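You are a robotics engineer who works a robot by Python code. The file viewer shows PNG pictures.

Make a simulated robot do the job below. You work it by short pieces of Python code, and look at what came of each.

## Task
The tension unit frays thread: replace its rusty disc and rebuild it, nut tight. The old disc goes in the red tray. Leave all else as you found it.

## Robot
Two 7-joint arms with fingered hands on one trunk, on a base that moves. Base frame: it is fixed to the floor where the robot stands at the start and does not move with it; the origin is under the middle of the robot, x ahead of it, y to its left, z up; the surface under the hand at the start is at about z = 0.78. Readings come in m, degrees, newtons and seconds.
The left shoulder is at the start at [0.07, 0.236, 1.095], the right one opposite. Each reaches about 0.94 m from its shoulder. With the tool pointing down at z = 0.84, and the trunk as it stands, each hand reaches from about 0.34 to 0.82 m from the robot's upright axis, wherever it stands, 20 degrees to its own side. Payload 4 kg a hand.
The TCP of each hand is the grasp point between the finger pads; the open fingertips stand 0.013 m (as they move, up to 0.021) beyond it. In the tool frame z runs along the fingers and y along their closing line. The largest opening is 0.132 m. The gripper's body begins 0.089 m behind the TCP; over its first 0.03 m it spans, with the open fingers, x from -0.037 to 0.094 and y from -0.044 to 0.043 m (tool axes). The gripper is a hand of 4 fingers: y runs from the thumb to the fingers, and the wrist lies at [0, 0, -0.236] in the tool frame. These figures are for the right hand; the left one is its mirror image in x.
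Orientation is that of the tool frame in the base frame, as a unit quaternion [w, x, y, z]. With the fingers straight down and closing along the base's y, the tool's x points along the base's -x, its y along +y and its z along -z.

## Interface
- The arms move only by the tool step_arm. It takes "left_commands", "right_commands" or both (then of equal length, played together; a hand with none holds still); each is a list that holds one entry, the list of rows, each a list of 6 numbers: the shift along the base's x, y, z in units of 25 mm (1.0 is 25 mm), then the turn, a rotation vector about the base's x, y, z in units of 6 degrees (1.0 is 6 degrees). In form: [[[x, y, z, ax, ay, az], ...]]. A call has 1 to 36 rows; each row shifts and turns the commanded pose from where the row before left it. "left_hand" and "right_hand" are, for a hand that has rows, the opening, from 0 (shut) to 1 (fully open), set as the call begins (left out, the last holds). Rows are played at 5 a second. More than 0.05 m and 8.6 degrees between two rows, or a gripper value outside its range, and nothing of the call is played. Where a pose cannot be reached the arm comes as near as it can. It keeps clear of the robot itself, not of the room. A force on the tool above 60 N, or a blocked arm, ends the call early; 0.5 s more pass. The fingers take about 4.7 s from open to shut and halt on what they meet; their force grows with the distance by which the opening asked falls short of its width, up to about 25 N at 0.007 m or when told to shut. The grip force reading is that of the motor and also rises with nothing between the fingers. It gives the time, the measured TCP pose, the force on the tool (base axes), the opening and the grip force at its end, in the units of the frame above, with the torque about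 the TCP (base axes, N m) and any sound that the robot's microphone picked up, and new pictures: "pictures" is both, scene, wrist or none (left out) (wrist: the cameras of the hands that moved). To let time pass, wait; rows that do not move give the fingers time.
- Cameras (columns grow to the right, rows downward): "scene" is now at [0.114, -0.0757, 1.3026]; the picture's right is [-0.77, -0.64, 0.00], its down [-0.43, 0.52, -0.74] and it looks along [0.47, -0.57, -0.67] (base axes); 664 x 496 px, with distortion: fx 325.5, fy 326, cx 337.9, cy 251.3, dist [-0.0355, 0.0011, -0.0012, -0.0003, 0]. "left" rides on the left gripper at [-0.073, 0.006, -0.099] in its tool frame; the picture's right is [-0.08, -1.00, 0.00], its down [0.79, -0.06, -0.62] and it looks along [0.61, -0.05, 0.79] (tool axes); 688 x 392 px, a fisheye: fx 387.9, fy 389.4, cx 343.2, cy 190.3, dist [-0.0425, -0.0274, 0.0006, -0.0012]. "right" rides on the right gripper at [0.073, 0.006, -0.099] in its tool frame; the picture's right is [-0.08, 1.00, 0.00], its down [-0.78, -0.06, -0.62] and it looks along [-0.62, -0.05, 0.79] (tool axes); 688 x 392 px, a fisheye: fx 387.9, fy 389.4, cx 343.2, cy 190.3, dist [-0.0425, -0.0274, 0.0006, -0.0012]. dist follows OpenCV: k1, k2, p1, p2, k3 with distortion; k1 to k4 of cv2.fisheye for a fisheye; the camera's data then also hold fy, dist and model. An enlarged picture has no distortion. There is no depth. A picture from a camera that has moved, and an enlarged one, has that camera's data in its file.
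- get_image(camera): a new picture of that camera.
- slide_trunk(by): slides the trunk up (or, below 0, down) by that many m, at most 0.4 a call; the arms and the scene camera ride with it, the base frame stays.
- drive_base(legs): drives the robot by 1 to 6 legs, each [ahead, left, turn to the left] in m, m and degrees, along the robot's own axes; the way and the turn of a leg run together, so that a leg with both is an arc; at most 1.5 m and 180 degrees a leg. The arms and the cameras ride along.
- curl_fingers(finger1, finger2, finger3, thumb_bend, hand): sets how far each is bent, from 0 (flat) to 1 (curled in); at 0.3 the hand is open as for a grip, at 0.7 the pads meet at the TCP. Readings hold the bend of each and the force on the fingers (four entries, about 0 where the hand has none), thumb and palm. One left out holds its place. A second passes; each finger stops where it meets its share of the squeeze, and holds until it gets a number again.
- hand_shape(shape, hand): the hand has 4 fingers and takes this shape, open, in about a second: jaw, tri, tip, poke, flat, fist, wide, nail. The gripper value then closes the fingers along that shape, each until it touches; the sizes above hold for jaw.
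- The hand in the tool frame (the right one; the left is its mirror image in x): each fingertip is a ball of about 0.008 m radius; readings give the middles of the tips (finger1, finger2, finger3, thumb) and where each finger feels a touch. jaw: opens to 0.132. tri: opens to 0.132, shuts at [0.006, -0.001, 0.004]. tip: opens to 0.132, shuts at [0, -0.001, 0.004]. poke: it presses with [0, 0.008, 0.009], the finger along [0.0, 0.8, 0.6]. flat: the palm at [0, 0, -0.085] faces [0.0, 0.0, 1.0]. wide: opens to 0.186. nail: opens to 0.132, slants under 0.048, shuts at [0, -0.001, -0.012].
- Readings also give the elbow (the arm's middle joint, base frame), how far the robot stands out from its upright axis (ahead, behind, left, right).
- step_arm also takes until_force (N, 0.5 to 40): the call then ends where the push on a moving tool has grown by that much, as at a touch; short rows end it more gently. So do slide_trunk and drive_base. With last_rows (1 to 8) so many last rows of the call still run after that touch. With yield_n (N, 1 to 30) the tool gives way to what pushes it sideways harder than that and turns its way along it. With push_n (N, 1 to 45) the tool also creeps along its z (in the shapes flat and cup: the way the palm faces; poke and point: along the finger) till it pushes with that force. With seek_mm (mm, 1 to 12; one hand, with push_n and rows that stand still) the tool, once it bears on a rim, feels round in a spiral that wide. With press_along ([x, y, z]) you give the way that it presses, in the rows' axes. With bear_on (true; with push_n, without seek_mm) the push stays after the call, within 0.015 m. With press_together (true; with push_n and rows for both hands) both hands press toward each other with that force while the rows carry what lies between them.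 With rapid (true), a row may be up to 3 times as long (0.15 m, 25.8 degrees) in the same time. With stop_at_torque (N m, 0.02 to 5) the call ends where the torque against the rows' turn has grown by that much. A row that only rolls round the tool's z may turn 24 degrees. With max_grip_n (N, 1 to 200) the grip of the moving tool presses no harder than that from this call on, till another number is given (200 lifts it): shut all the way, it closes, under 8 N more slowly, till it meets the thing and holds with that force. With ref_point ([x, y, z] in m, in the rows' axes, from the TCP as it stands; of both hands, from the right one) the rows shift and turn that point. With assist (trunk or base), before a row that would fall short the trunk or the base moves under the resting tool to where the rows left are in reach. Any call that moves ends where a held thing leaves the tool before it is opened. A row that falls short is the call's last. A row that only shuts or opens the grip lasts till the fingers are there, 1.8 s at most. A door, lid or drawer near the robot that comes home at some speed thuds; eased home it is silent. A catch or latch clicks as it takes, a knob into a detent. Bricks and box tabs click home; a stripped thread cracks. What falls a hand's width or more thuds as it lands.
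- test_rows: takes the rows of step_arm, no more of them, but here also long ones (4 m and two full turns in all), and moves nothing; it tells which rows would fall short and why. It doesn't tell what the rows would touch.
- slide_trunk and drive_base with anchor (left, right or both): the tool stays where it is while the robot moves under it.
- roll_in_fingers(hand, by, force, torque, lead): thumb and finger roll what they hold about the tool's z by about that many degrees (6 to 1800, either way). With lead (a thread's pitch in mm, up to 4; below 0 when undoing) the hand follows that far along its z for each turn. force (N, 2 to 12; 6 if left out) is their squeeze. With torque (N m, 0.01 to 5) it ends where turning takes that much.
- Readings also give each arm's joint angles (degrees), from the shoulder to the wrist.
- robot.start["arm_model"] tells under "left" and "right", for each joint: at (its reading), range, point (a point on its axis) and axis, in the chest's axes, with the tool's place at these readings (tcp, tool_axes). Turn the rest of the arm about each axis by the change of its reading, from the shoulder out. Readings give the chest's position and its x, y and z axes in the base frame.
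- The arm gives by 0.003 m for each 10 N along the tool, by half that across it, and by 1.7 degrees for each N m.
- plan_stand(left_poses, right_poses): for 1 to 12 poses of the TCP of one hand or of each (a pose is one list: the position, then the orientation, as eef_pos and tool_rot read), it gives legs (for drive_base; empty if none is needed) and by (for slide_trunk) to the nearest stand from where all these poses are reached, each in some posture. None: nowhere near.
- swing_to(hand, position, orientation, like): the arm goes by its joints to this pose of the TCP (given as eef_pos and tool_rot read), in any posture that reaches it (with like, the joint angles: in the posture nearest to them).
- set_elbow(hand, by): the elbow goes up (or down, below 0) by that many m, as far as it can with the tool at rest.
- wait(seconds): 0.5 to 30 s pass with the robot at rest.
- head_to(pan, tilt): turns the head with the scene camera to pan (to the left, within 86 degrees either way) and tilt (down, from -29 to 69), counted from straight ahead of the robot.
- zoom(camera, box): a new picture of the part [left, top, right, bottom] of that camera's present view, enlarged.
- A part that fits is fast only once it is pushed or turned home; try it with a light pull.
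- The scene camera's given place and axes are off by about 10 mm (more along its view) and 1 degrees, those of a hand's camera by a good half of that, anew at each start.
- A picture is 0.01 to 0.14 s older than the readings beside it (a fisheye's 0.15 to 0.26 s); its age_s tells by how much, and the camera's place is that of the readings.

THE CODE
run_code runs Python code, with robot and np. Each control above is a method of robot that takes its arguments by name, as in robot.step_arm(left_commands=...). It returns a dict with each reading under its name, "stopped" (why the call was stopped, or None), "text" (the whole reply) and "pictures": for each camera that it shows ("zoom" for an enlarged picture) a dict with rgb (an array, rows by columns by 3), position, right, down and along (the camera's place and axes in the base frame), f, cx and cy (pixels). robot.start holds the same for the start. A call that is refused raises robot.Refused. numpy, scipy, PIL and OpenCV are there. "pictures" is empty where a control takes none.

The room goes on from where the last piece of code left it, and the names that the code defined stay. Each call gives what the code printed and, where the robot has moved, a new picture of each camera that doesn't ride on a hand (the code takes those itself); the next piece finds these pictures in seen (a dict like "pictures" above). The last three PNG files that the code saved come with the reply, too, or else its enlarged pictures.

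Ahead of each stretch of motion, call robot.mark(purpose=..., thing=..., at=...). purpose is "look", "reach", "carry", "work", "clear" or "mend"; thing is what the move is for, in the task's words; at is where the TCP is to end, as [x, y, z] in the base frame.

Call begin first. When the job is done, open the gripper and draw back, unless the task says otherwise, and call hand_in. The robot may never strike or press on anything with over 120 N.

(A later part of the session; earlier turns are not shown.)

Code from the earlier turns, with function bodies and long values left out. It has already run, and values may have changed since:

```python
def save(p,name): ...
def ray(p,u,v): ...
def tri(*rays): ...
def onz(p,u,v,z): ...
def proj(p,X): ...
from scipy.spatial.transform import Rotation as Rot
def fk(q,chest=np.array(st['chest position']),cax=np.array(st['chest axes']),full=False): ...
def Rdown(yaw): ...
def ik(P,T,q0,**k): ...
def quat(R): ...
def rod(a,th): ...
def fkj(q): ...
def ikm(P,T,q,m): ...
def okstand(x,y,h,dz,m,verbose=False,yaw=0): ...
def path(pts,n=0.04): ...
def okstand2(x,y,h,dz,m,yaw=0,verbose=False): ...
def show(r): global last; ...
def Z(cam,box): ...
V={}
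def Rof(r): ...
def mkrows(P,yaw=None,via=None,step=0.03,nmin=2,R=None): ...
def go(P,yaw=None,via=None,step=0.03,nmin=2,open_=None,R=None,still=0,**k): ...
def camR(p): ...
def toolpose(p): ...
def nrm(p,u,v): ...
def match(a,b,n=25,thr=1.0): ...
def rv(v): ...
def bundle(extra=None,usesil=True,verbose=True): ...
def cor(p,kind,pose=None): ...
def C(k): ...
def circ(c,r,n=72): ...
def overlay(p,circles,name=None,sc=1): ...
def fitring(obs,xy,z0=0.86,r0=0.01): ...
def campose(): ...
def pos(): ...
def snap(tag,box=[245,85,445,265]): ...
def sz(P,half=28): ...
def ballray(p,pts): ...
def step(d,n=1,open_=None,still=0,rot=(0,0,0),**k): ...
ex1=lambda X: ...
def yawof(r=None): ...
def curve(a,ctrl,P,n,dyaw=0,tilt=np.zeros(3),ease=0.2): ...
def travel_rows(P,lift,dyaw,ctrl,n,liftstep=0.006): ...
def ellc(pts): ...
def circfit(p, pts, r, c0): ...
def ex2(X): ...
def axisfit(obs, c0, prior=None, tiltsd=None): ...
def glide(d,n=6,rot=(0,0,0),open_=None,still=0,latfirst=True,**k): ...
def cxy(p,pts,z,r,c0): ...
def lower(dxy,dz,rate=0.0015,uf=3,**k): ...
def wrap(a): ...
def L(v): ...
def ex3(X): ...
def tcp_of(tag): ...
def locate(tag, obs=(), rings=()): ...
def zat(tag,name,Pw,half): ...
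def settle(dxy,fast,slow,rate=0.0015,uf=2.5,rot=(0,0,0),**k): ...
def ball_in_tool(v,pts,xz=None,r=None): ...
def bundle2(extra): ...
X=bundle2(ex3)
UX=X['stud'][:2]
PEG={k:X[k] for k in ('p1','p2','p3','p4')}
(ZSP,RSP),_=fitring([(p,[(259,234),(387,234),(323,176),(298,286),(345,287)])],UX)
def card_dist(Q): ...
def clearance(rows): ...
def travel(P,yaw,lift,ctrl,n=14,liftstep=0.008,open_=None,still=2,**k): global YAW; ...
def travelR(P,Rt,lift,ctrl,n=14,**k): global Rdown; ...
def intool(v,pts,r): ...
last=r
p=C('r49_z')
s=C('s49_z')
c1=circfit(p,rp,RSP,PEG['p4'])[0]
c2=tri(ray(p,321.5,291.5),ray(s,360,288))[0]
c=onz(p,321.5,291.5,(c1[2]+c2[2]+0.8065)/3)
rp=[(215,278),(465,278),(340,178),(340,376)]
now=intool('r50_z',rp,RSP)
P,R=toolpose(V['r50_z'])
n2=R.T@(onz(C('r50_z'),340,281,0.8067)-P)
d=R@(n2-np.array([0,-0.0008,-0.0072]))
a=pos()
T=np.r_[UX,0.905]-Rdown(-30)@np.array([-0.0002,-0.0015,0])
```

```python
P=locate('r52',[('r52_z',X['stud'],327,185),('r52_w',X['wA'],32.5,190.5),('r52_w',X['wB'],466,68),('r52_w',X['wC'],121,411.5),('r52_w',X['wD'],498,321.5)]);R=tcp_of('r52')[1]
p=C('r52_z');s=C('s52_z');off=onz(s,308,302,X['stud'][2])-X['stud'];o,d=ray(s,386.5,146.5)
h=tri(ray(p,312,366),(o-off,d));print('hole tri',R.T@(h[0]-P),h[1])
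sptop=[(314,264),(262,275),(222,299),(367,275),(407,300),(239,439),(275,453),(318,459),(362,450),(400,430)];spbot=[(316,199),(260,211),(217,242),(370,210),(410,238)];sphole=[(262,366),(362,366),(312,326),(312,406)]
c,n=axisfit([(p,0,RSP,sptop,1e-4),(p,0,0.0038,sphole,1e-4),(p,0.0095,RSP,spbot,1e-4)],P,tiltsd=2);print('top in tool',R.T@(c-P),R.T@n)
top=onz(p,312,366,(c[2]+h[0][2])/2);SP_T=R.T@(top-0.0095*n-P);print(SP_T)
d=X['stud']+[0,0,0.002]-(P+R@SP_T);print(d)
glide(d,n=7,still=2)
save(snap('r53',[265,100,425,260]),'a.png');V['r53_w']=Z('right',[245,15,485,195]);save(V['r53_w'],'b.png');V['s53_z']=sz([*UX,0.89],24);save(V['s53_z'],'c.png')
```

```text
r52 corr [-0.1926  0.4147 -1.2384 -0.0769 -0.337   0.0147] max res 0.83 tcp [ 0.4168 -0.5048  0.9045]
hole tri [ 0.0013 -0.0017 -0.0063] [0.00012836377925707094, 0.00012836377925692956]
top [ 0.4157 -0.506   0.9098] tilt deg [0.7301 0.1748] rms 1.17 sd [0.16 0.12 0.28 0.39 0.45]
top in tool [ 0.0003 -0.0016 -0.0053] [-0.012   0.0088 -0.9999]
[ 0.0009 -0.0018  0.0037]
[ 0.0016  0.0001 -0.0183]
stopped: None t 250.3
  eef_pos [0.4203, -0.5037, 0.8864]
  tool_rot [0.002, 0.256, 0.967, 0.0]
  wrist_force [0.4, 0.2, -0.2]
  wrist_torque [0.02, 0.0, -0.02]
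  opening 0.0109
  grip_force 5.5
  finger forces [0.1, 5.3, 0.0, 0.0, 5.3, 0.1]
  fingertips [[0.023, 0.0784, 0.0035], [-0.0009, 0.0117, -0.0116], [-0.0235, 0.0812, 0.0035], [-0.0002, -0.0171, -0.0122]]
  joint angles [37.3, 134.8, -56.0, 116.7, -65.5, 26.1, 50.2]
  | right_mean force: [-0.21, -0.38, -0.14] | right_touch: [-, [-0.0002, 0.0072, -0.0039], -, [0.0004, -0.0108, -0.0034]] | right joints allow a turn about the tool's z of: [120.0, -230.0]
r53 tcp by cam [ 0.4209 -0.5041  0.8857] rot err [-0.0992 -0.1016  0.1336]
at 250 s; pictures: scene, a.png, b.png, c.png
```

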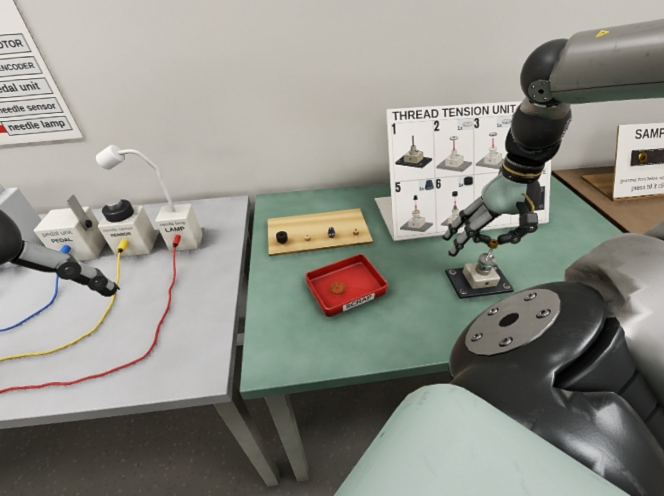

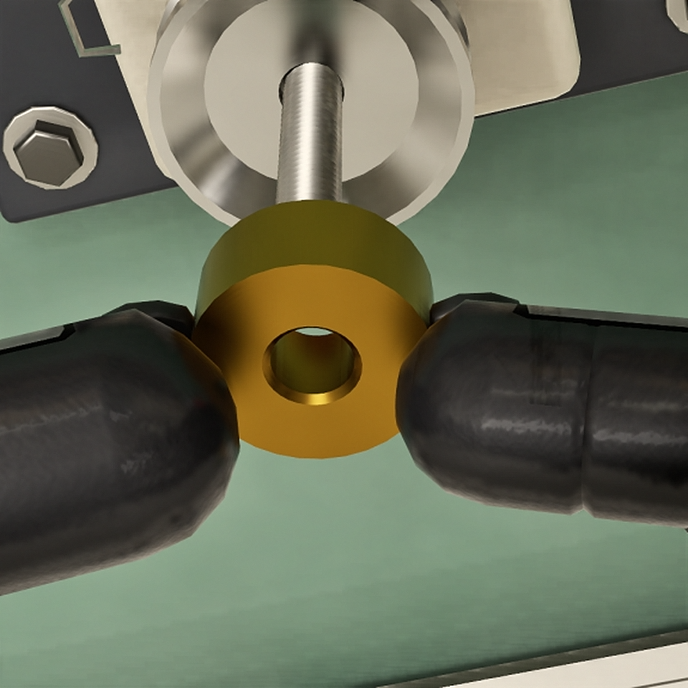

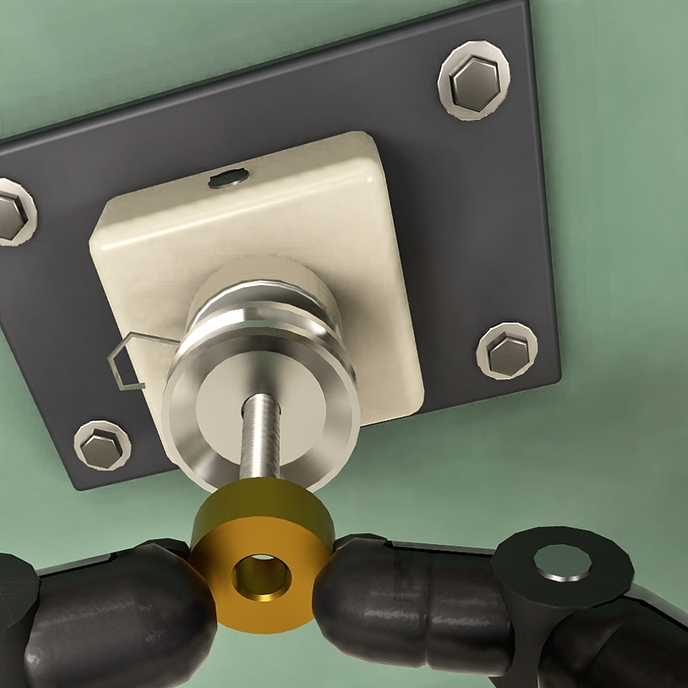

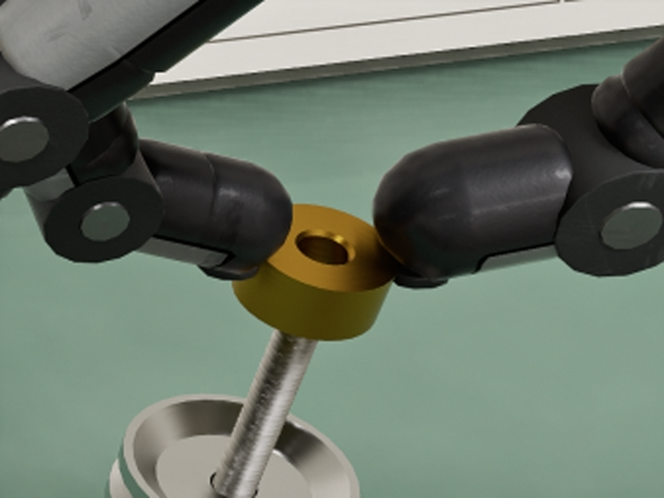

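```python
P=locate('r53',[('r53_w',X['wB'],474.5,81),('r53_w',X['wC'],103,446.5),('r53_w',X['wD'],506.5,350.5)],[('r53_z',np.r_[UX,0.858],0.003,[])]);R=tcp_of('r53')[1]
print('by locate',X['stud']-(P+R@SP_T))
# same scene view as before (stud hidden but at the same pixel)
s=C('s52_z');off=onz(s,308,302,X['stud'][2])-X['stud'];o,d=ray(s,325,248)
h=tri(ray(C('r53_z'),312,366),(o-off,d));print('by tri',X['stud']-(h[0]-0.0095*n),h[1],V['s52_z']['cx'],V['s53_z']['cx'],V['s52_z']['cy'],V['s53_z']['cy'])
print(proj(C('r53_z'),np.r_[UX,0.866]),proj(C('r53_z'),X['stud']),proj(C('r53_z'),P+R@SP_T))
```

```text
r53 corr [ 0.6753  1.2609 -1.1616 -1.9486 -0.1285 -0.7874] max res 2.44 tcp [ 0.4188 -0.5042  0.8848]
by locate [-0.0004 -0.0005 -0.0006]
by tri [-0.0003 -0.0005 -0.0006] [5.279504198952335e-05, 5.279504198958608e-05] -1790.7 -1790.7 373.7 373.7
[308.7918 202.0069] [305.3146 292.43  ] [312.9191 296.6152]
at 250 s; pictures: none, as the robot has not moved
```

```python
rows=[[-0.0003/0.025,-0.0004/0.025,-0.0005/0.025,0,0,0]]+[[0,0,-0.0015/0.025,0,0,0]]*3+[[0,0,-0.0035/0.025,0,0,0]]*8+[[0,0,-0.0015/0.025,0,0,0]]*5
r=robot.step_arm(right_commands=[rows],until_force=3,yield_n=1.5);show(r)
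save(snap('r54',[265,120,425,280]),'a.png');save(sz([*UX,0.856],22),'b.png')
```

```text
stopped: stopped in row 17 (right hand): the force on the tool changed by as much as was asked; the commanded pose now lies on the row's line, as far along as the tool got t 254.1
  eef_pos [0.4199, -0.5039, 0.8489]
  tool_rot [0.002, 0.256, 0.967, -0.001]
  wrist_force [-1.8, -0.9, 1.4]
  wrist_torque [-0.01, 0.01, -0.01]
  opening 0.0106
  grip_force 6.2
  finger forces [0.0, 5.2, 0.0, 0.1, 6.0, 0.1]
  fingertips [[0.023, 0.0784, 0.0035], [0.0, 0.0126, -0.0117], [-0.0235, 0.0812, 0.0035], [-0.0002, -0.0171, -0.0122]]
  joint angles [38.1, 131.8, -60.9, 117.1, -62.3, 21.4, 51.2]
  | right_touch: [-, [0.0011, 0.0077, -0.0042], -, [-0.0005, -0.0111, -0.0046]] | right joints allow a turn about the tool's z of: [120.0, -230.0] | stopped in row 17 (right hand): the force on the tool changed by as much as was asked; the commanded pose now lies on the row's line, as far along as the tool got
r54 tcp by cam [ 0.4191 -0.5043  0.8474] rot err [-0.1195 -0.0359  0.146 ]
at 254 s; pictures: scene, a.png, b.png
```

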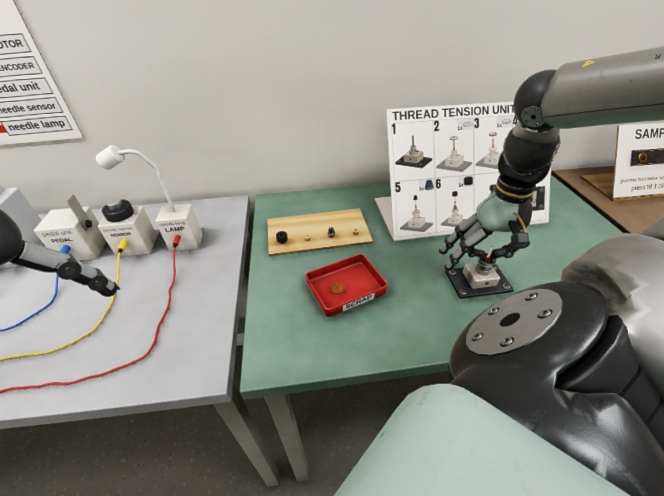

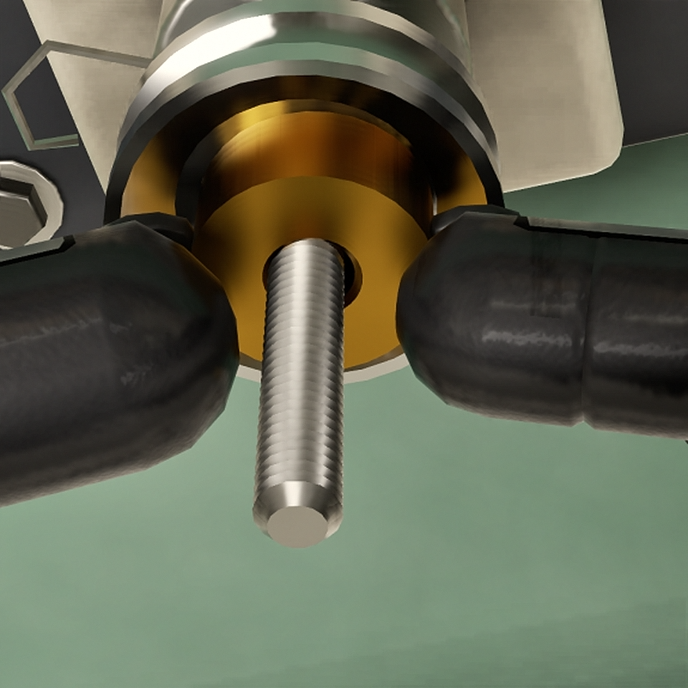

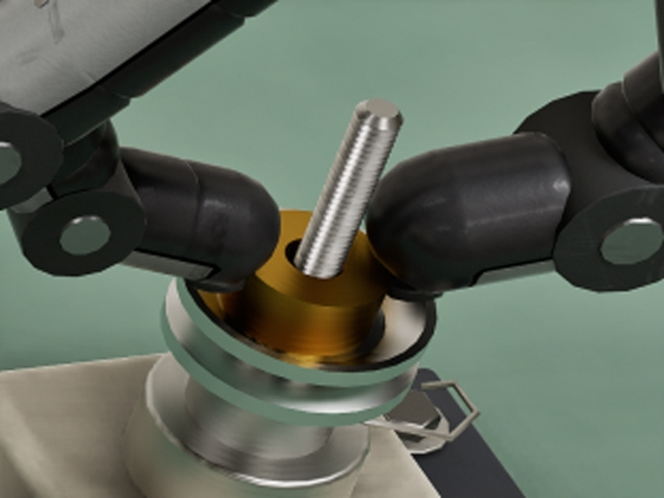

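```python
robot.mark(purpose='clear',thing='spacer',at=L([*UX,0.905]))
step([0,0,0],open_=0.028,still=1)
assert last['right_opening']>0.024
step([0,0,0.06],n=4)
save(sz([*UX,0.856],22),'c.png')
robot.mark(purpose='reach',thing='spring',at=L([*PEG['p3'][:2],0.81]))
r=robot.hand_shape(shape='tip',hand='right');last=r
a=pos();T=np.r_[0.695,-0.292,0.845]
travel(T,25,0,[a+[0.03,0.05,0.03],T+[-0.08,0.0,0.07]],n=17,open_=0.03,still=2)
save(snap('r55',[265,60,425,220]),'a.png');V['s55_z']=sz(PEG['p3']+[0,0.005,0.015],24);save(V['s55_z'],'b.png')
```

```text
stopped: None t 255.7
  eef_pos [0.4202, -0.5038, 0.8488]
  tool_rot [0.002, 0.256, 0.967, 0.0]
  wrist_force [0.8, 0.5, -0.5]
  wrist_torque [-0.02, -0.02, 0.0]
  opening 0.0276
  grip_force 0.1
  finger forces [0.1, 0.1, 0.1, 0.1, 0.1, 0.1]
  fingertips [[0.0231, 0.1033, -0.0125], [0.0006, 0.022, -0.0113], [-0.0228, 0.0991, -0.0088], [-0.0001, -0.0238, -0.0122]]
  joint angles [38.1, 131.7, -60.9, 117.1, -62.2, 21.4, 51.2]
  | right_mean force: [-0.41, -0.12, 0.06] | right joints allow a turn about the tool's z of: [120.0, -230.0]
stopped: None t 257.0
  eef_pos [0.4194, -0.5058, 0.9093]
  tool_rot [0.003, 0.258, 0.966, 0.0]
  wrist_force [-0.4, -0.8, -0.4]
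  wrist_torque [-0.02, -0.02, 0.01]
  opening 0.0277
  grip_force 0.1
  finger forces [0.0, 0.1, 0.0, 0.1, 0.0, 0.0]
  fingertips [[0.0231, 0.1033, -0.0125], [0.0006, 0.022, -0.0113], [-0.0226, 0.1032, -0.0125], [-0.0001, -0.0238, -0.0122]]
  joint angles [36.6, 136.6, -53.2, 115.7, -67.4, 29.0, 49.1]
  | right joints allow a turn about the tool's z of: [120.0, -220.0]
card clearance 0.075
stopped: None t 261.8
  eef_pos [0.6944, -0.2913, 0.8438]
  tool_rot [0.002, -0.216, 0.976, 0.001]
  wrist_force [-0.4, 0.8, 0.0]
  wrist_torque [0.01, -0.03, -0.02]
  opening 0.0307
  grip_force 0.2
  finger forces [0.0, 0.0, 0.1, 0.0, 0.0, 0.0]
  fingertips [[0.0231, 0.1033, -0.0125], [0.0004, 0.0232, 0.005], [-0.024, 0.0964, -0.0062], [-0.0002, -0.0245, 0.0037]]
  joint angles [-39.5, 136.2, 7.9, 84.8, -50.2, 37.0, 25.8]
  | right_mean force: [0.14, 0.29, -0.53] | right joints allow a turn about the tool's z of: [160.0, -210.0]
r55 tcp by cam [ 0.6953 -0.2912  0.8438] rot err [ 0.0406 -0.2568 -0.0702]
at 262 s; pictures: scene, c.png, a.png, b.png
```

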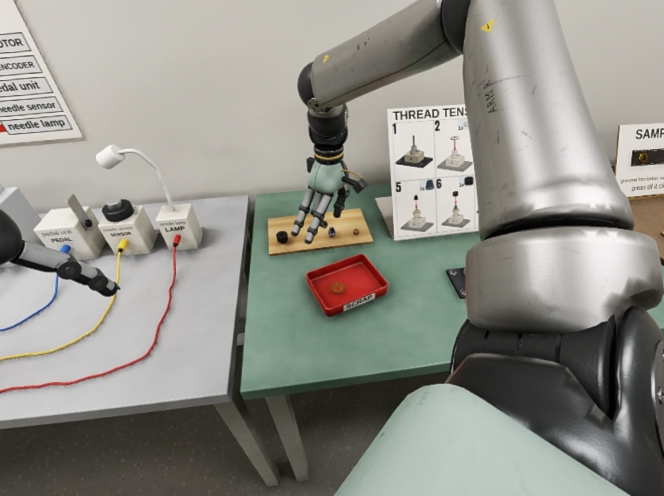

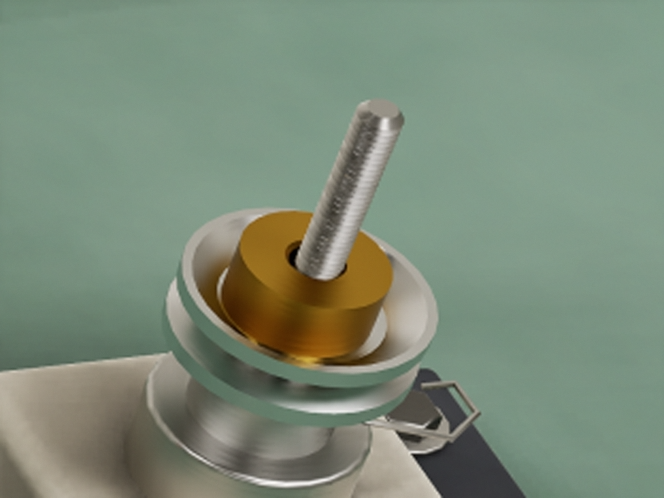

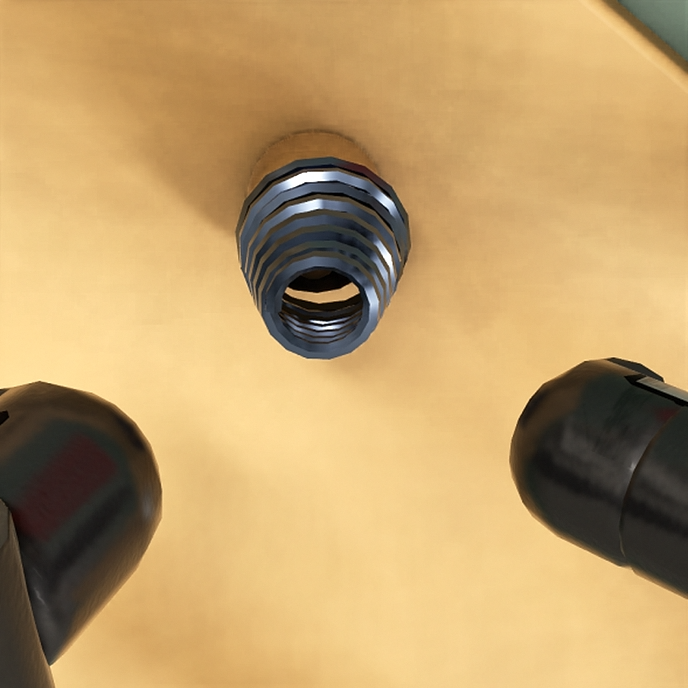

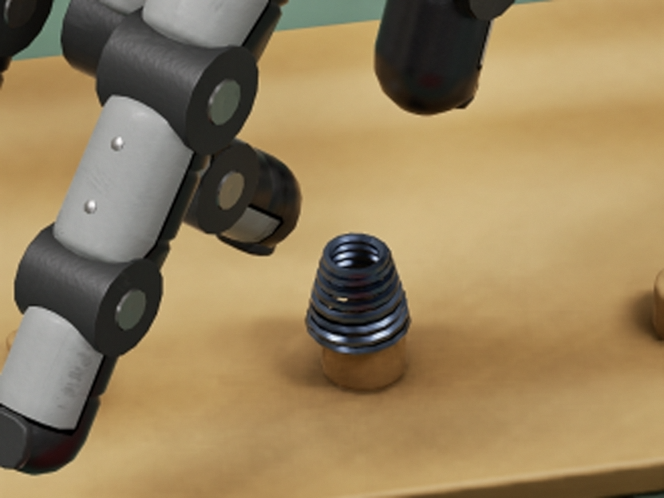

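```python
p=C('r55_z');s=C('s55_z');P,R=toolpose(V['r55_z'])
c2=tri(ray(p,322,308),ray(s,355.5,254))[0];c=onz(p,322,308,0.8128);print(c2,c)
p14=cor(V['r14_z'],'r');P14,R14=toolpose(V['r14_z']);print('held ref',R14.T@(onz(p14,327,517,P14[2]+0.0035)-P14))
c=(c+c2)/2
glide(c-R@np.array([0,-0.0007,-0.0035])-P,n=7,still=1)
save(snap('r56',[265,60,425,220]),'a.png');V['s56_z']=sz(PEG['p3']+[0,0.005,0.015],24);save(V['s56_z'],'b.png')
```

```text
[ 0.6946 -0.2931  0.812 ] [ 0.6944 -0.2931  0.8128]
held ref [ 0.0013 -0.0005 -0.0035]
stopped: None t 263.7
  eef_pos [0.6944, -0.2923, 0.8106]
  tool_rot [0.002, -0.216, 0.976, 0.001]
  wrist_force [0.5, -0.4, -0.2]
  wrist_torque [0.01, 0.02, 0.0]
  opening 0.0307
  grip_force 0.1
  finger forces [0.0, 0.0, 0.1, 0.1, 0.0, 0.0]
  fingertips [[0.0231, 0.1033, -0.0125], [0.0004, 0.0232, 0.005], [-0.024, 0.0964, -0.0062], [-0.0002, -0.0245, 0.0037]]
  joint angles [-43.3, 134.6, 8.7, 85.0, -47.6, 33.9, 26.8]
  | right joints allow a turn about the tool's z of: [160.0, -210.0]
r56 tcp by cam [ 0.6952 -0.2936  0.8092] rot err [ 0.0616 -0.2739 -0.1092]
at 264 s; pictures: scene, a.png, b.png
```

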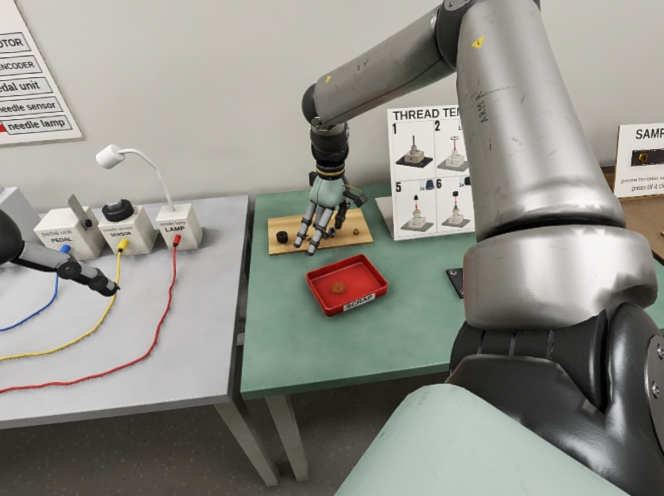

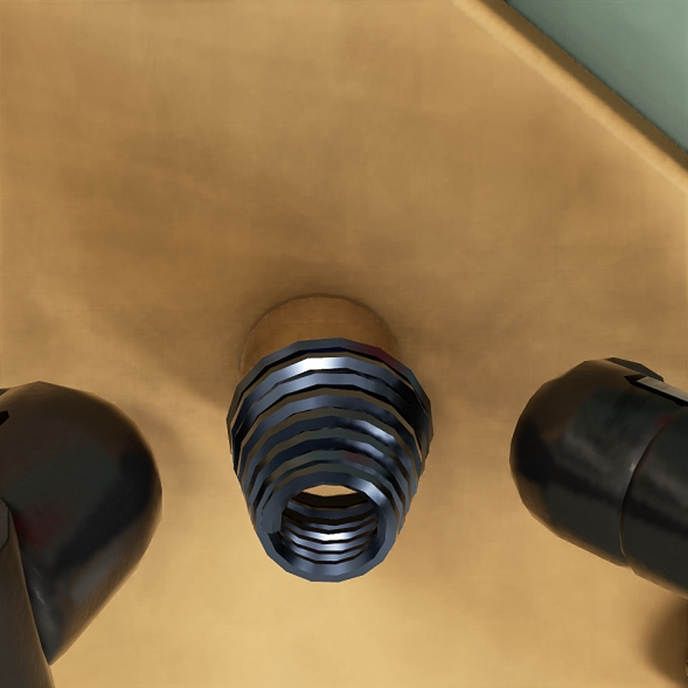

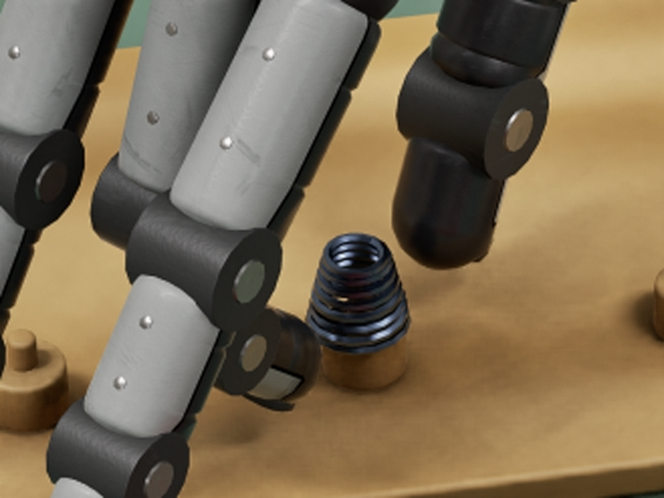

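```python
step([0,0,0],n=1,open_=0,still=1,max_grip_n=5)
assert 0.009<last['right_opening']<0.016
robot.mark(purpose='carry',thing='spring',at=L([*UX,0.865]))
step([0,0,0.016],n=4)
assert last['stopped'] is None and 0.009<last['right_opening']<0.016 and last['right_finger forces'][1]>3
a=pos();T=np.r_[UX,0.915]-Rdown(-30)@np.array([0.0004,-0.0007,0])
travel(T,-30,0.008,[a+[-0.07,0.01,0.09],[*(UX+[0.03,0.06]),0.945]],n=18,still=3)
save(snap('r57',[265,60,425,220]),'a.png');V['r57_w']=Z('right',[245,15,485,195]);save(V['r57_w'],'b.png');V['s57_z']=sz([*UX,0.89],24);save(V['s57_z'],'c.png')
```

```text
stopped: None t 265.4
  eef_pos [0.6943, -0.2922, 0.8105]
  tool_rot [0.002, -0.216, 0.976, 0.001]
  wrist_force [-0.3, -0.1, -0.3]
  wrist_torque [0.02, -0.02, -0.01]
  opening 0.0124
  grip_force 5.0
  finger forces [0.0, 4.6, 0.1, 0.0, 4.6, 0.0]
  fingertips [[0.023, 0.0925, -0.0026], [0.0, 0.0143, 0.0048], [-0.0235, 0.0919, -0.0041], [0.0005, -0.0152, 0.0038]]
  joint angles [-43.3, 134.6, 8.7, 85.0, -47.6, 33.9, 26.8]
  | right_mean force: [0.09, -0.15, 0.2] | right_touch: [-, [0.0002, 0.0093, 0.0064], -, [-0.0004, -0.0085, 0.0054]] | right joints allow a turn about the tool's z of: [160.0, -210.0]
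stopped: None t 266.7
  eef_pos [0.6937, -0.2929, 0.8264]
  tool_rot [0.002, -0.216, 0.976, 0.001]
  wrist_force [0.5, -0.7, -0.3]
  wrist_torque [0.04, 0.04, 0.0]
  opening 0.0121
  grip_force 5.1
  finger forces [0.1, 4.6, 0.0, 0.1, 4.6, 0.0]
  fingertips [[0.0219, 0.0816, 0.0007], [0.0, 0.0143, 0.0048], [-0.0226, 0.0924, -0.0023], [0.0005, -0.0152, 0.0038]]
  joint angles [-41.4, 135.3, 8.2, 84.9, -48.9, 35.3, 26.2]
  | right_touch: [-, [0.0, 0.0088, 0.0059], -, [-0.0016, -0.008, 0.0053]] | right joints allow a turn about the tool's z of: [160.0, -210.0]
card clearance 0.076
stopped: None t 271.2
  eef_pos [0.4154, -0.5037, 0.917]
  tool_rot [-0.003, 0.256, 0.967, -0.001]
  wrist_force [0.0, 0.2, 0.1]
  wrist_torque [0.02, 0.02, 0.02]
  opening 0.0121
  grip_force 5.2
  finger forces [0.0, 4.6, 0.1, 0.1, 4.7, 0.0]
  fingertips [[0.0219, 0.0816, 0.0007], [0.0, 0.0143, 0.0048], [-0.0226, 0.0924, -0.0023], [0.0005, -0.0152, 0.0038]]
  joint angles [37.0, 136.8, -51.9, 115.3, -69.7, 30.1, 48.2]
  | right_mean force: [0.15, -0.19, -0.43] | right_touch: [-, [-0.0001, 0.0097, 0.0062], -, [-0.0009, -0.0077, 0.0054]] | right joints allow a turn about the tool's z of: [120.0, -220.0]
r57 tcp by cam [ 0.4155 -0.5044  0.9178] rot err [0.054  0.3814 0.1687]
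at 271 s; pictures: scene, a.png, b.png, c.png
```

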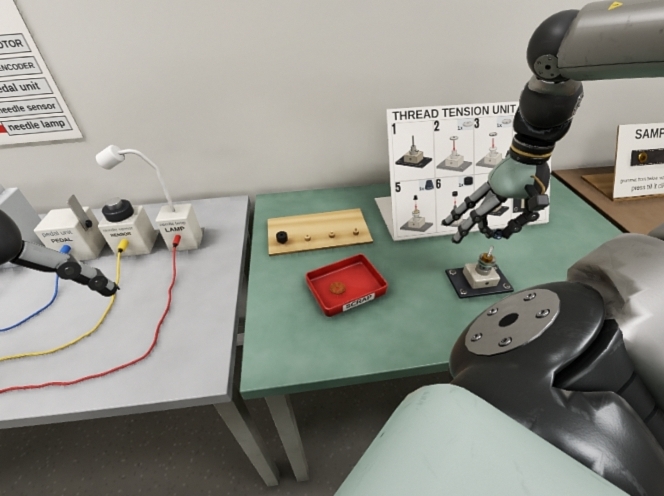

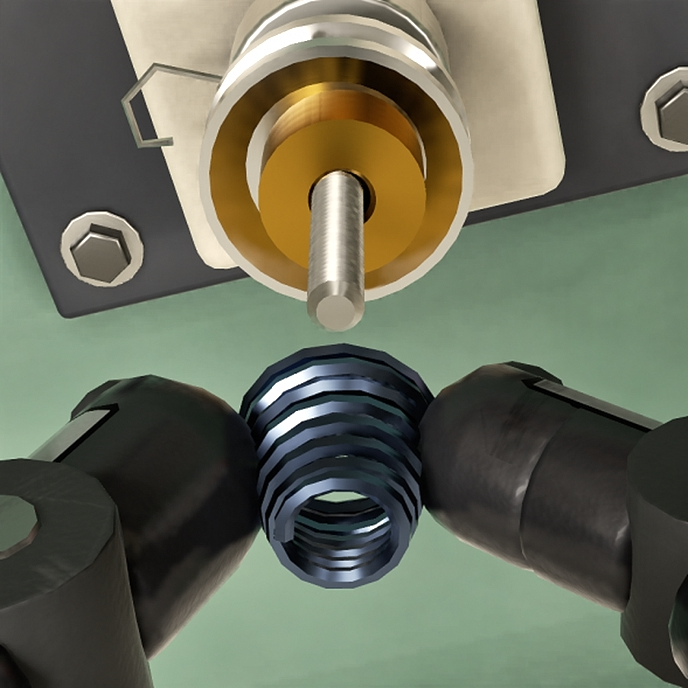

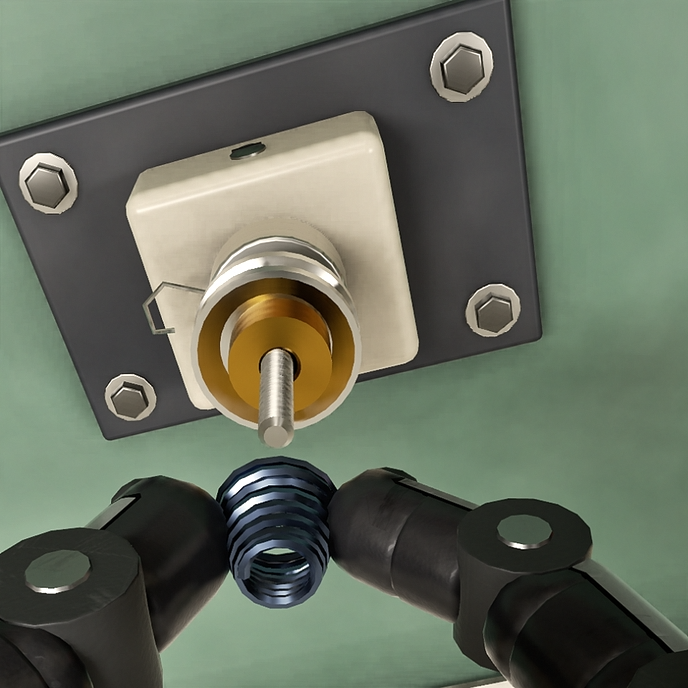

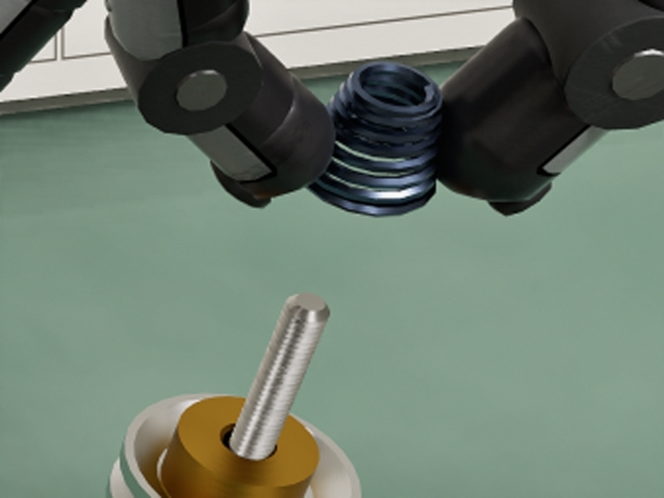

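```python
P=locate('r57',[('r57_z',X['stud'],335,312.5),('r57_w',X['wA'],48.5,183.5),('r57_w',X['wB'],462,66.5),('r57_w',X['wC'],130,397),('r57_w',X['wD'],493.5,310)]);R=tcp_of('r57')[1]
p=C('r57_z');s=C('s57_z');off=onz(s,308,302,X['stud'][2])-X['stud'];o,d=ray(s,394,90)
h=tri(ray(p,340,530),(o-off,d));t57=R.T@(h[0]-P);print('top tri',t57,h[1])
# same measure for the first hold, right after it left the stud
P13=locate('r13',[('r13_z',X['wD'],633.5,55),('r13_z',X['wC'],134,176)],[('r13_z',np.r_[UX,ZSP],RSP,[(259,145),(407,145),(333,78)])]);R13=tcp_of('r13')[1];s13=C('s13_z');o,d=ray(s13,378,161);o=o-(onz(s13,322,274,X['stud'][2])-X['stud'])
print('first hold',R13.T@(tri(ray(C('r13_z'),329,363),(o,d))[0]-P13),'stud in tool then',R13.T@(X['stud']-P13))
SPR_T=R.T@(onz(p,340,530,P[2]+0.004)-P)+[0,0,0.0159];print(SPR_T)
d=X['stud']+[0,0,0.003]-(P+R@SPR_T);print(d)
glide([d[0]*.8,d[1]*.8,d[2]],n=7,still=2)
save(snap('r58',[265,60,425,220]),'a.png');V['r58_w']=Z('right',[245,15,485,195]);save(V['r58_w'],'b.png');V['s58_z']=sz([*UX,0.89],24);save(V['s58_z'],'c.png')
```

```text
r57 corr [-0.0986  0.1462 -0.5004  0.4308 -0.4951 -1.5785] max res 1.97 tcp [ 0.4159 -0.5049  0.9162]
top tri [ 0.0003  0.0005 -0.004 ] [3.805807324557301e-05, 3.805807324551041e-05]
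r13 corr [ 1.0951  1.486   0.1276 -0.1056  0.3455 -3.6863] max res 4.61 tcp [ 0.417  -0.5051  0.8997]
first hold [ 0.0045 -0.     -0.0086] stud in tool then [-0.0001 -0.0008  0.0192]
[0.0003 0.0005 0.0119]
[ 0.0009 -0.0015 -0.0207]
stopped: None t 273.1
  eef_pos [0.4182, -0.5037, 0.8942]
  tool_rot [-0.003, 0.256, 0.967, -0.001]
  wrist_force [0.8, -0.5, -1.1]
  wrist_torque [-0.03, 0.03, -0.01]
  opening 0.0121
  grip_force 4.7
  finger forces [0.0, 4.6, 0.1, 0.0, 4.7, 0.1]
  fingertips [[0.0219, 0.0816, 0.0007], [0.0, 0.0143, 0.0048], [-0.0226, 0.0924, -0.0023], [0.0005, -0.0152, 0.0038]]
  joint angles [37.8, 134.8, -54.9, 115.9, -67.8, 27.2, 49.2]
  | right_mean force: [-0.29, 0.13, -0.02] | right_touch: [-, [0.0004, 0.0092, 0.0064], -, [-0.0007, -0.0079, 0.0045]] | right joints allow a turn about the tool's z of: [120.0, -230.0]
r58 tcp by cam [ 0.4167 -0.5065  0.8935] rot err [0.0944 0.4278 0.2645]
at 273 s; pictures: scene, a.png, b.png, c.png
```

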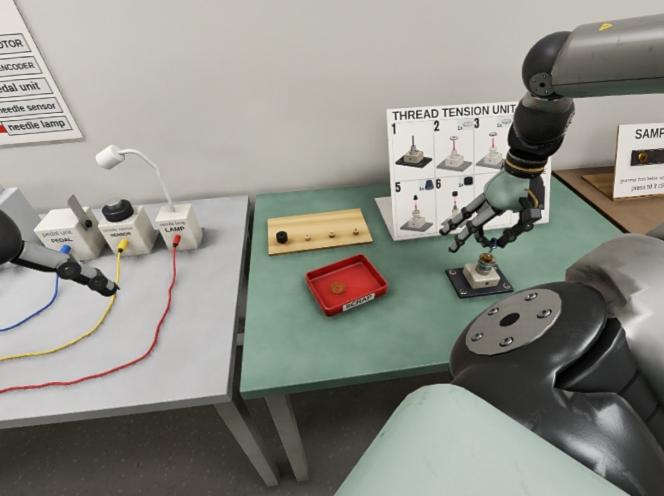

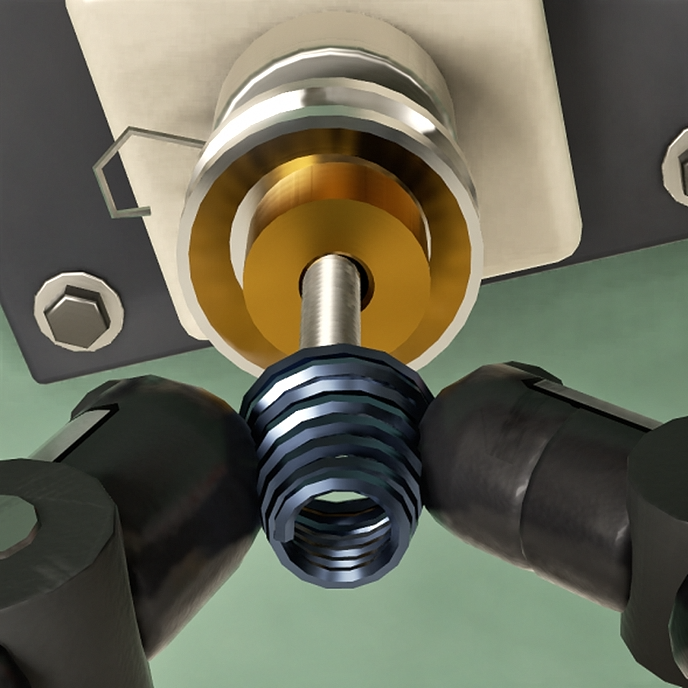

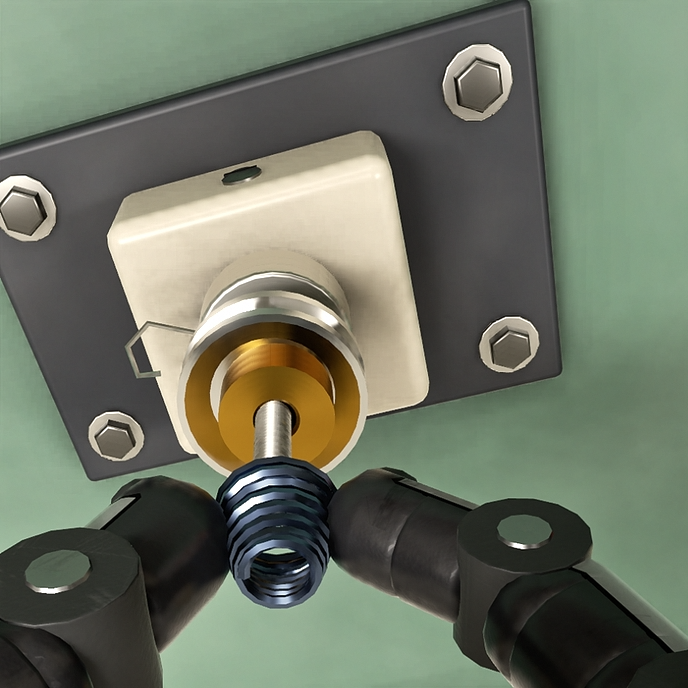

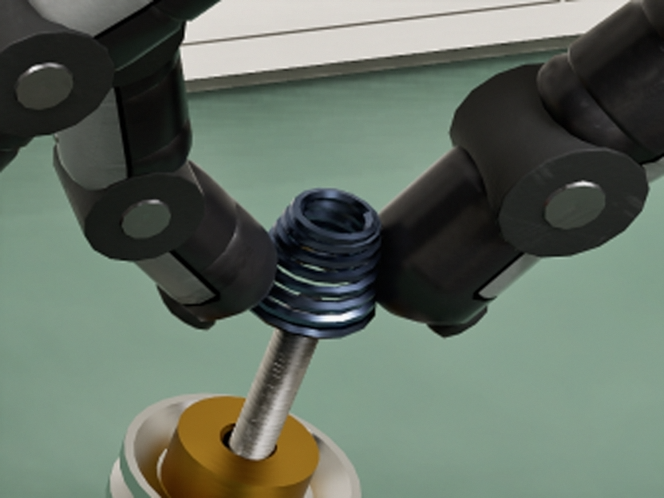

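```python
P=locate('r58',[('r58_w',X['wA'],24,208),('r58_w',X['wB'],477.5,82),('r58_w',X['wC'],116,436.5),('r58_w',X['wD'],509,344.5)]);R=tcp_of('r58')[1]
d1=X['stud']-(P+R@SPR_T);s=C('s57_z');off=onz(s,308,302,X['stud'][2])-X['stud'];o,d=ray(s,335,215)
h=tri(ray(C('r58_z'),340,530),(o-off,d));d2=X['stud']-(h[0]-[0,0,0.0159]);print(d1,d2,h[1]);d=(d1+d2)/2
assert np.linalg.norm(d[:2])<0.002
rows=[L([d[0]*.45/0.025,d[1]*.45/0.025,-0.0003/0.025,0,0,0])]*2+[[0,0,-0.0015/0.025,0,0,0]]*3+[[0,0,-0.003/0.025,0,0,0]]*6+[[0,0,-0.0013/0.025,0,0,0]]*6
r=robot.step_arm(right_commands=[rows],until_force=2.5,yield_n=1.5);show(r)
save(snap('r59'),'a.png');save(sz([*UX,0.862],24),'b.png')
```

```text
r58 corr [ 1.2246 -0.1162 -0.8102  0.4603  0.9941 -0.9584] max res 1.24 tcp [ 0.4171 -0.5054  0.8925]
[-0.0003 -0.001  -0.0001] [-0.0005 -0.001  -0.0002] [0.00013490655987191086, 0.00013490655987180556]
stopped: stopped in row 17 (right hand): the force on the tool changed by as much as was asked; the commanded pose now lies on the row's line, as far along as the tool got t 277.0
  eef_pos [0.4184, -0.506, 0.8661]
  tool_rot [-0.003, 0.256, 0.967, -0.001]
  wrist_force [-0.2, -0.6, 1.2]
  wrist_torque [0.0, 0.03, 0.0]
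  opening 0.0121
  grip_force 5.1
  finger forces [0.0, 4.8, 0.0, 0.0, 5.1, 0.1]
  fingertips [[0.0219, 0.0816, 0.0007], [0.0, 0.0143, 0.0048], [-0.0226, 0.0924, -0.0023], [0.0005, -0.0152, 0.0038]]
  joint angles [38.6, 132.7, -58.7, 116.4, -65.3, 23.7, 49.9]
  | right_touch: [-, [0.0005, 0.0088, 0.0067], -, [-0.001, -0.0074, 0.0042]] | right joints allow a turn about the tool's z of: [120.0, -230.0] | stopped in row 17 (right hand): the force on the tool changed by as much as was asked; the commanded pose now lies on the row's line, as far along as the tool got
r59 tcp by cam [ 0.418  -0.5074  0.8645] rot err [0.1159 0.451  0.1743]
at 277 s; pictures: scene, a.png, b.png
```

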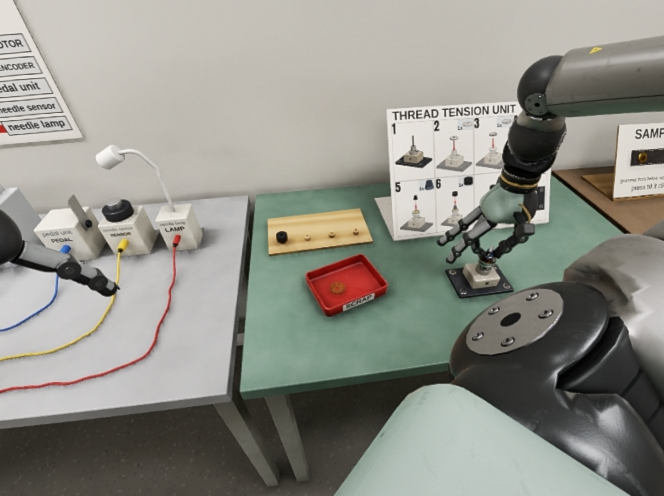

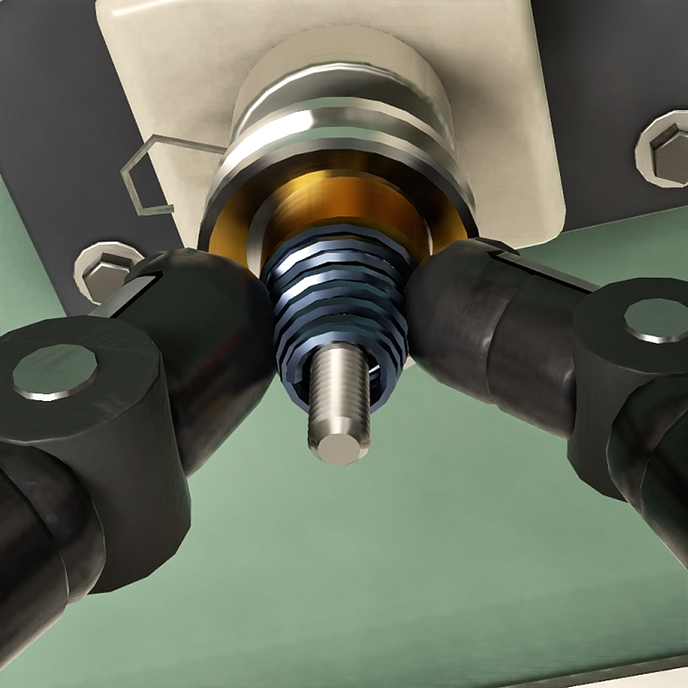

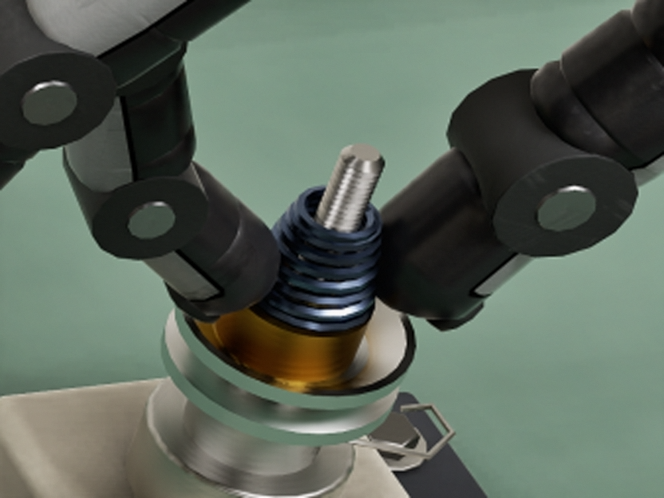

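```python
robot.mark(purpose='clear',thing='spring',at=L([*UX,0.905]))
step([0,0,0],open_=0.04,still=1)
assert last['right_opening']>0.034
save(sz([*UX,0.862],24),'c.png')
robot.mark(purpose='reach',thing='nut',at=L([0.731,-0.178,0.808]))
a=pos();T=np.r_[0.731,-0.178,0.845]
travel(T,20,0.04,[a+[0.02,0.03,0.075],T+[-0.05,-0.04,0.06]],n=15,liftstep=0.0135,still=2)
save(snap('r60',[265,60,425,220]),'a.png');V['s60_z']=sz(PEG['p1']+[0,-0.005,0.015],26);save(V['s60_z'],'b.png')
```

```text
stopped: None t 278.8
  eef_pos [0.4184, -0.506, 0.8657]
  tool_rot [-0.003, 0.256, 0.967, -0.001]
  wrist_force [0.6, 0.3, -0.3]
  wrist_torque [-0.02, 0.01, 0.03]
  opening 0.0385
  grip_force 0.1
  finger forces [0.0, 0.0, 0.1, 0.1, 0.1, 0.1]
  fingertips [[0.0231, 0.1017, -0.0117], [-0.0005, 0.0281, 0.0065], [-0.0234, 0.1018, -0.0117], [0.0003, -0.0302, 0.0037]]
  joint angles [38.6, 132.7, -58.8, 116.4, -65.3, 23.6, 49.9]
  | right_mean force: [0.04, 0.02, 0.53] | right joints allow a turn about the tool's z of: [120.0, -230.0]
card clearance 0.106
stopped: None t 282.9
  eef_pos [0.7298, -0.1752, 0.8436]
  tool_rot [0.002, -0.174, 0.985, 0.001]
  wrist_force [-0.2, 0.4, -0.5]
  wrist_torque [0.01, -0.01, 0.0]
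  opening 0.0384
  grip_force 0.1
  finger forces [0.0, 0.0, 0.0, 0.0, 0.0, 0.1]
  fingertips [[0.0231, 0.1017, -0.0117], [-0.0005, 0.0281, 0.0065], [-0.0234, 0.1018, -0.0117], [0.0003, -0.0302, 0.0037]]
  joint angles [-52.4, 144.9, 24.3, 76.1, -55.3, 38.2, 37.3]
  | right_mean force: [0.29, 0.07, 0.28] | right joints allow a turn about the tool's z of: [150.0, -210.0]
r60 tcp by cam [ 0.7308 -0.1757  0.8416] rot err [-0.0816 -0.2071 -0.2102]
at 283 s; pictures: scene, c.png, a.png, b.png
```

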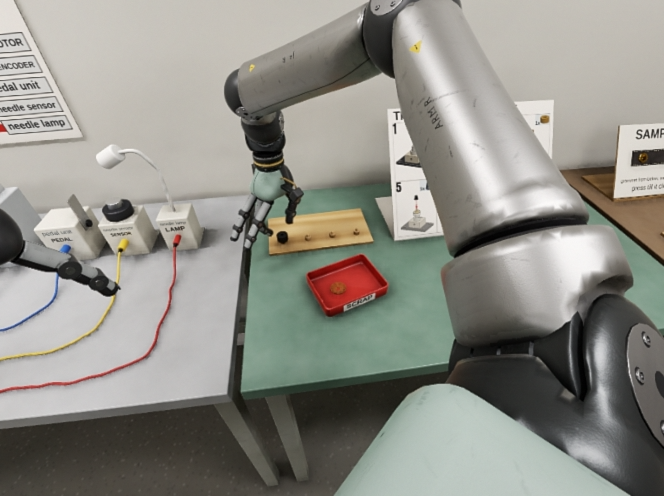

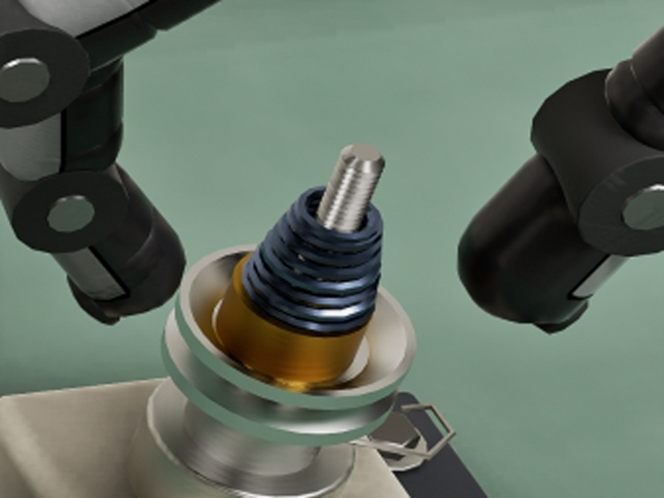

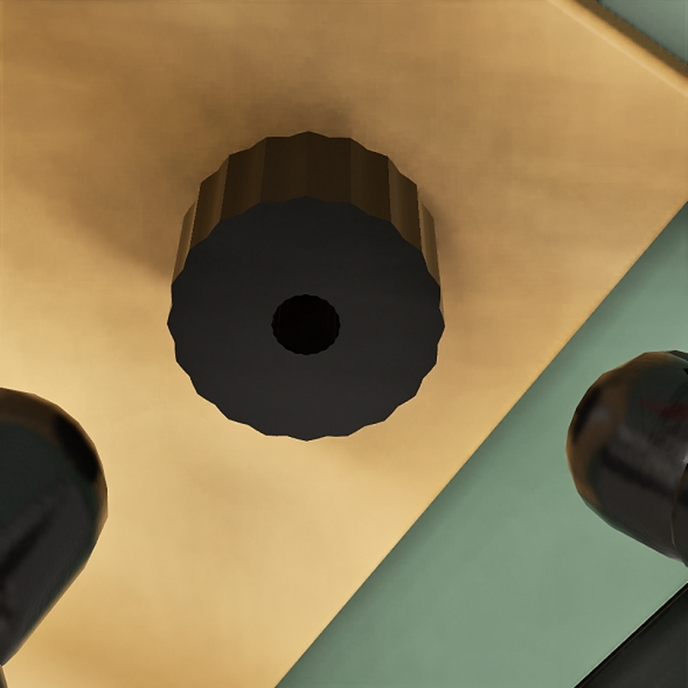

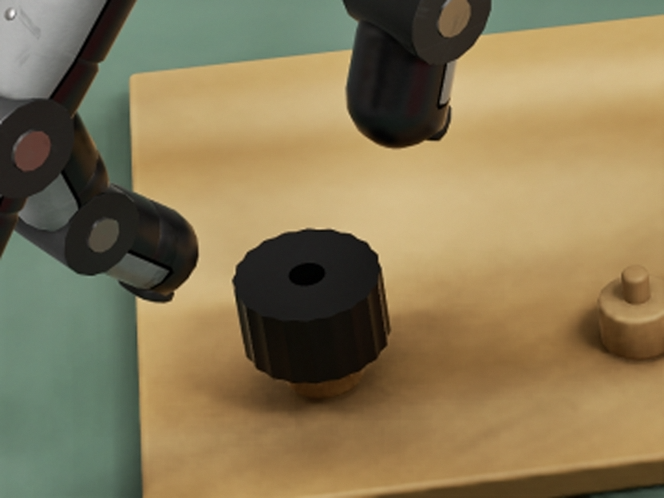

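```python
p=C('r60_z');s=C('s60_z');P,R=toolpose(V['r60_z'])
c1=circfit(p,[(167,324),(445,325),(307,196),(307,441)],0.0137,PEG['p1'])[0];c2=tri(ray(p,306,324.5),ray(s,307.5,274))[0];c3=onz(p,306,324.5,0.8115);print(c1,c2,c3)
c=(c1+c2+c3)/3;d=c-R@np.array([0,-0.0003,-0.0032])-P
glide([d[0]*.85,d[1]*.85,d[2]],n=7,still=1)
save(snap('r61'),'a.png');V['s61_z']=sz(PEG['p1']+[0,-0.005,0.015],26);save(V['s61_z'],'b.png')
```

```text
[ 0.7311 -0.1788  0.8122] [ 0.7315 -0.179   0.8108] [ 0.7315 -0.1787  0.8115]
stopped: None t 284.5
  eef_pos [0.7302, -0.1791, 0.8107]
  tool_rot [0.002, -0.174, 0.985, 0.001]
  wrist_force [-0.5, 0.2, -0.3]
  wrist_torque [-0.02, 0.01, 0.03]
  opening 0.0384
  grip_force 0.1
  finger forces [0.0, 0.0, 0.1, 0.0, 0.0, 0.0]
  fingertips [[0.0231, 0.1017, -0.0117], [-0.0005, 0.0281, 0.0065], [-0.0234, 0.1018, -0.0117], [0.0003, -0.0302, 0.0037]]
  joint angles [-55.8, 144.0, 24.7, 76.0, -52.8, 35.8, 38.2]
  | right joints allow a turn about the tool's z of: [140.0, -210.0]
r61 tcp by cam [ 0.7294 -0.1786  0.8104] rot err [-0.0956 -0.1786 -0.2638]
at 285 s; pictures: scene, a.png, b.png
```

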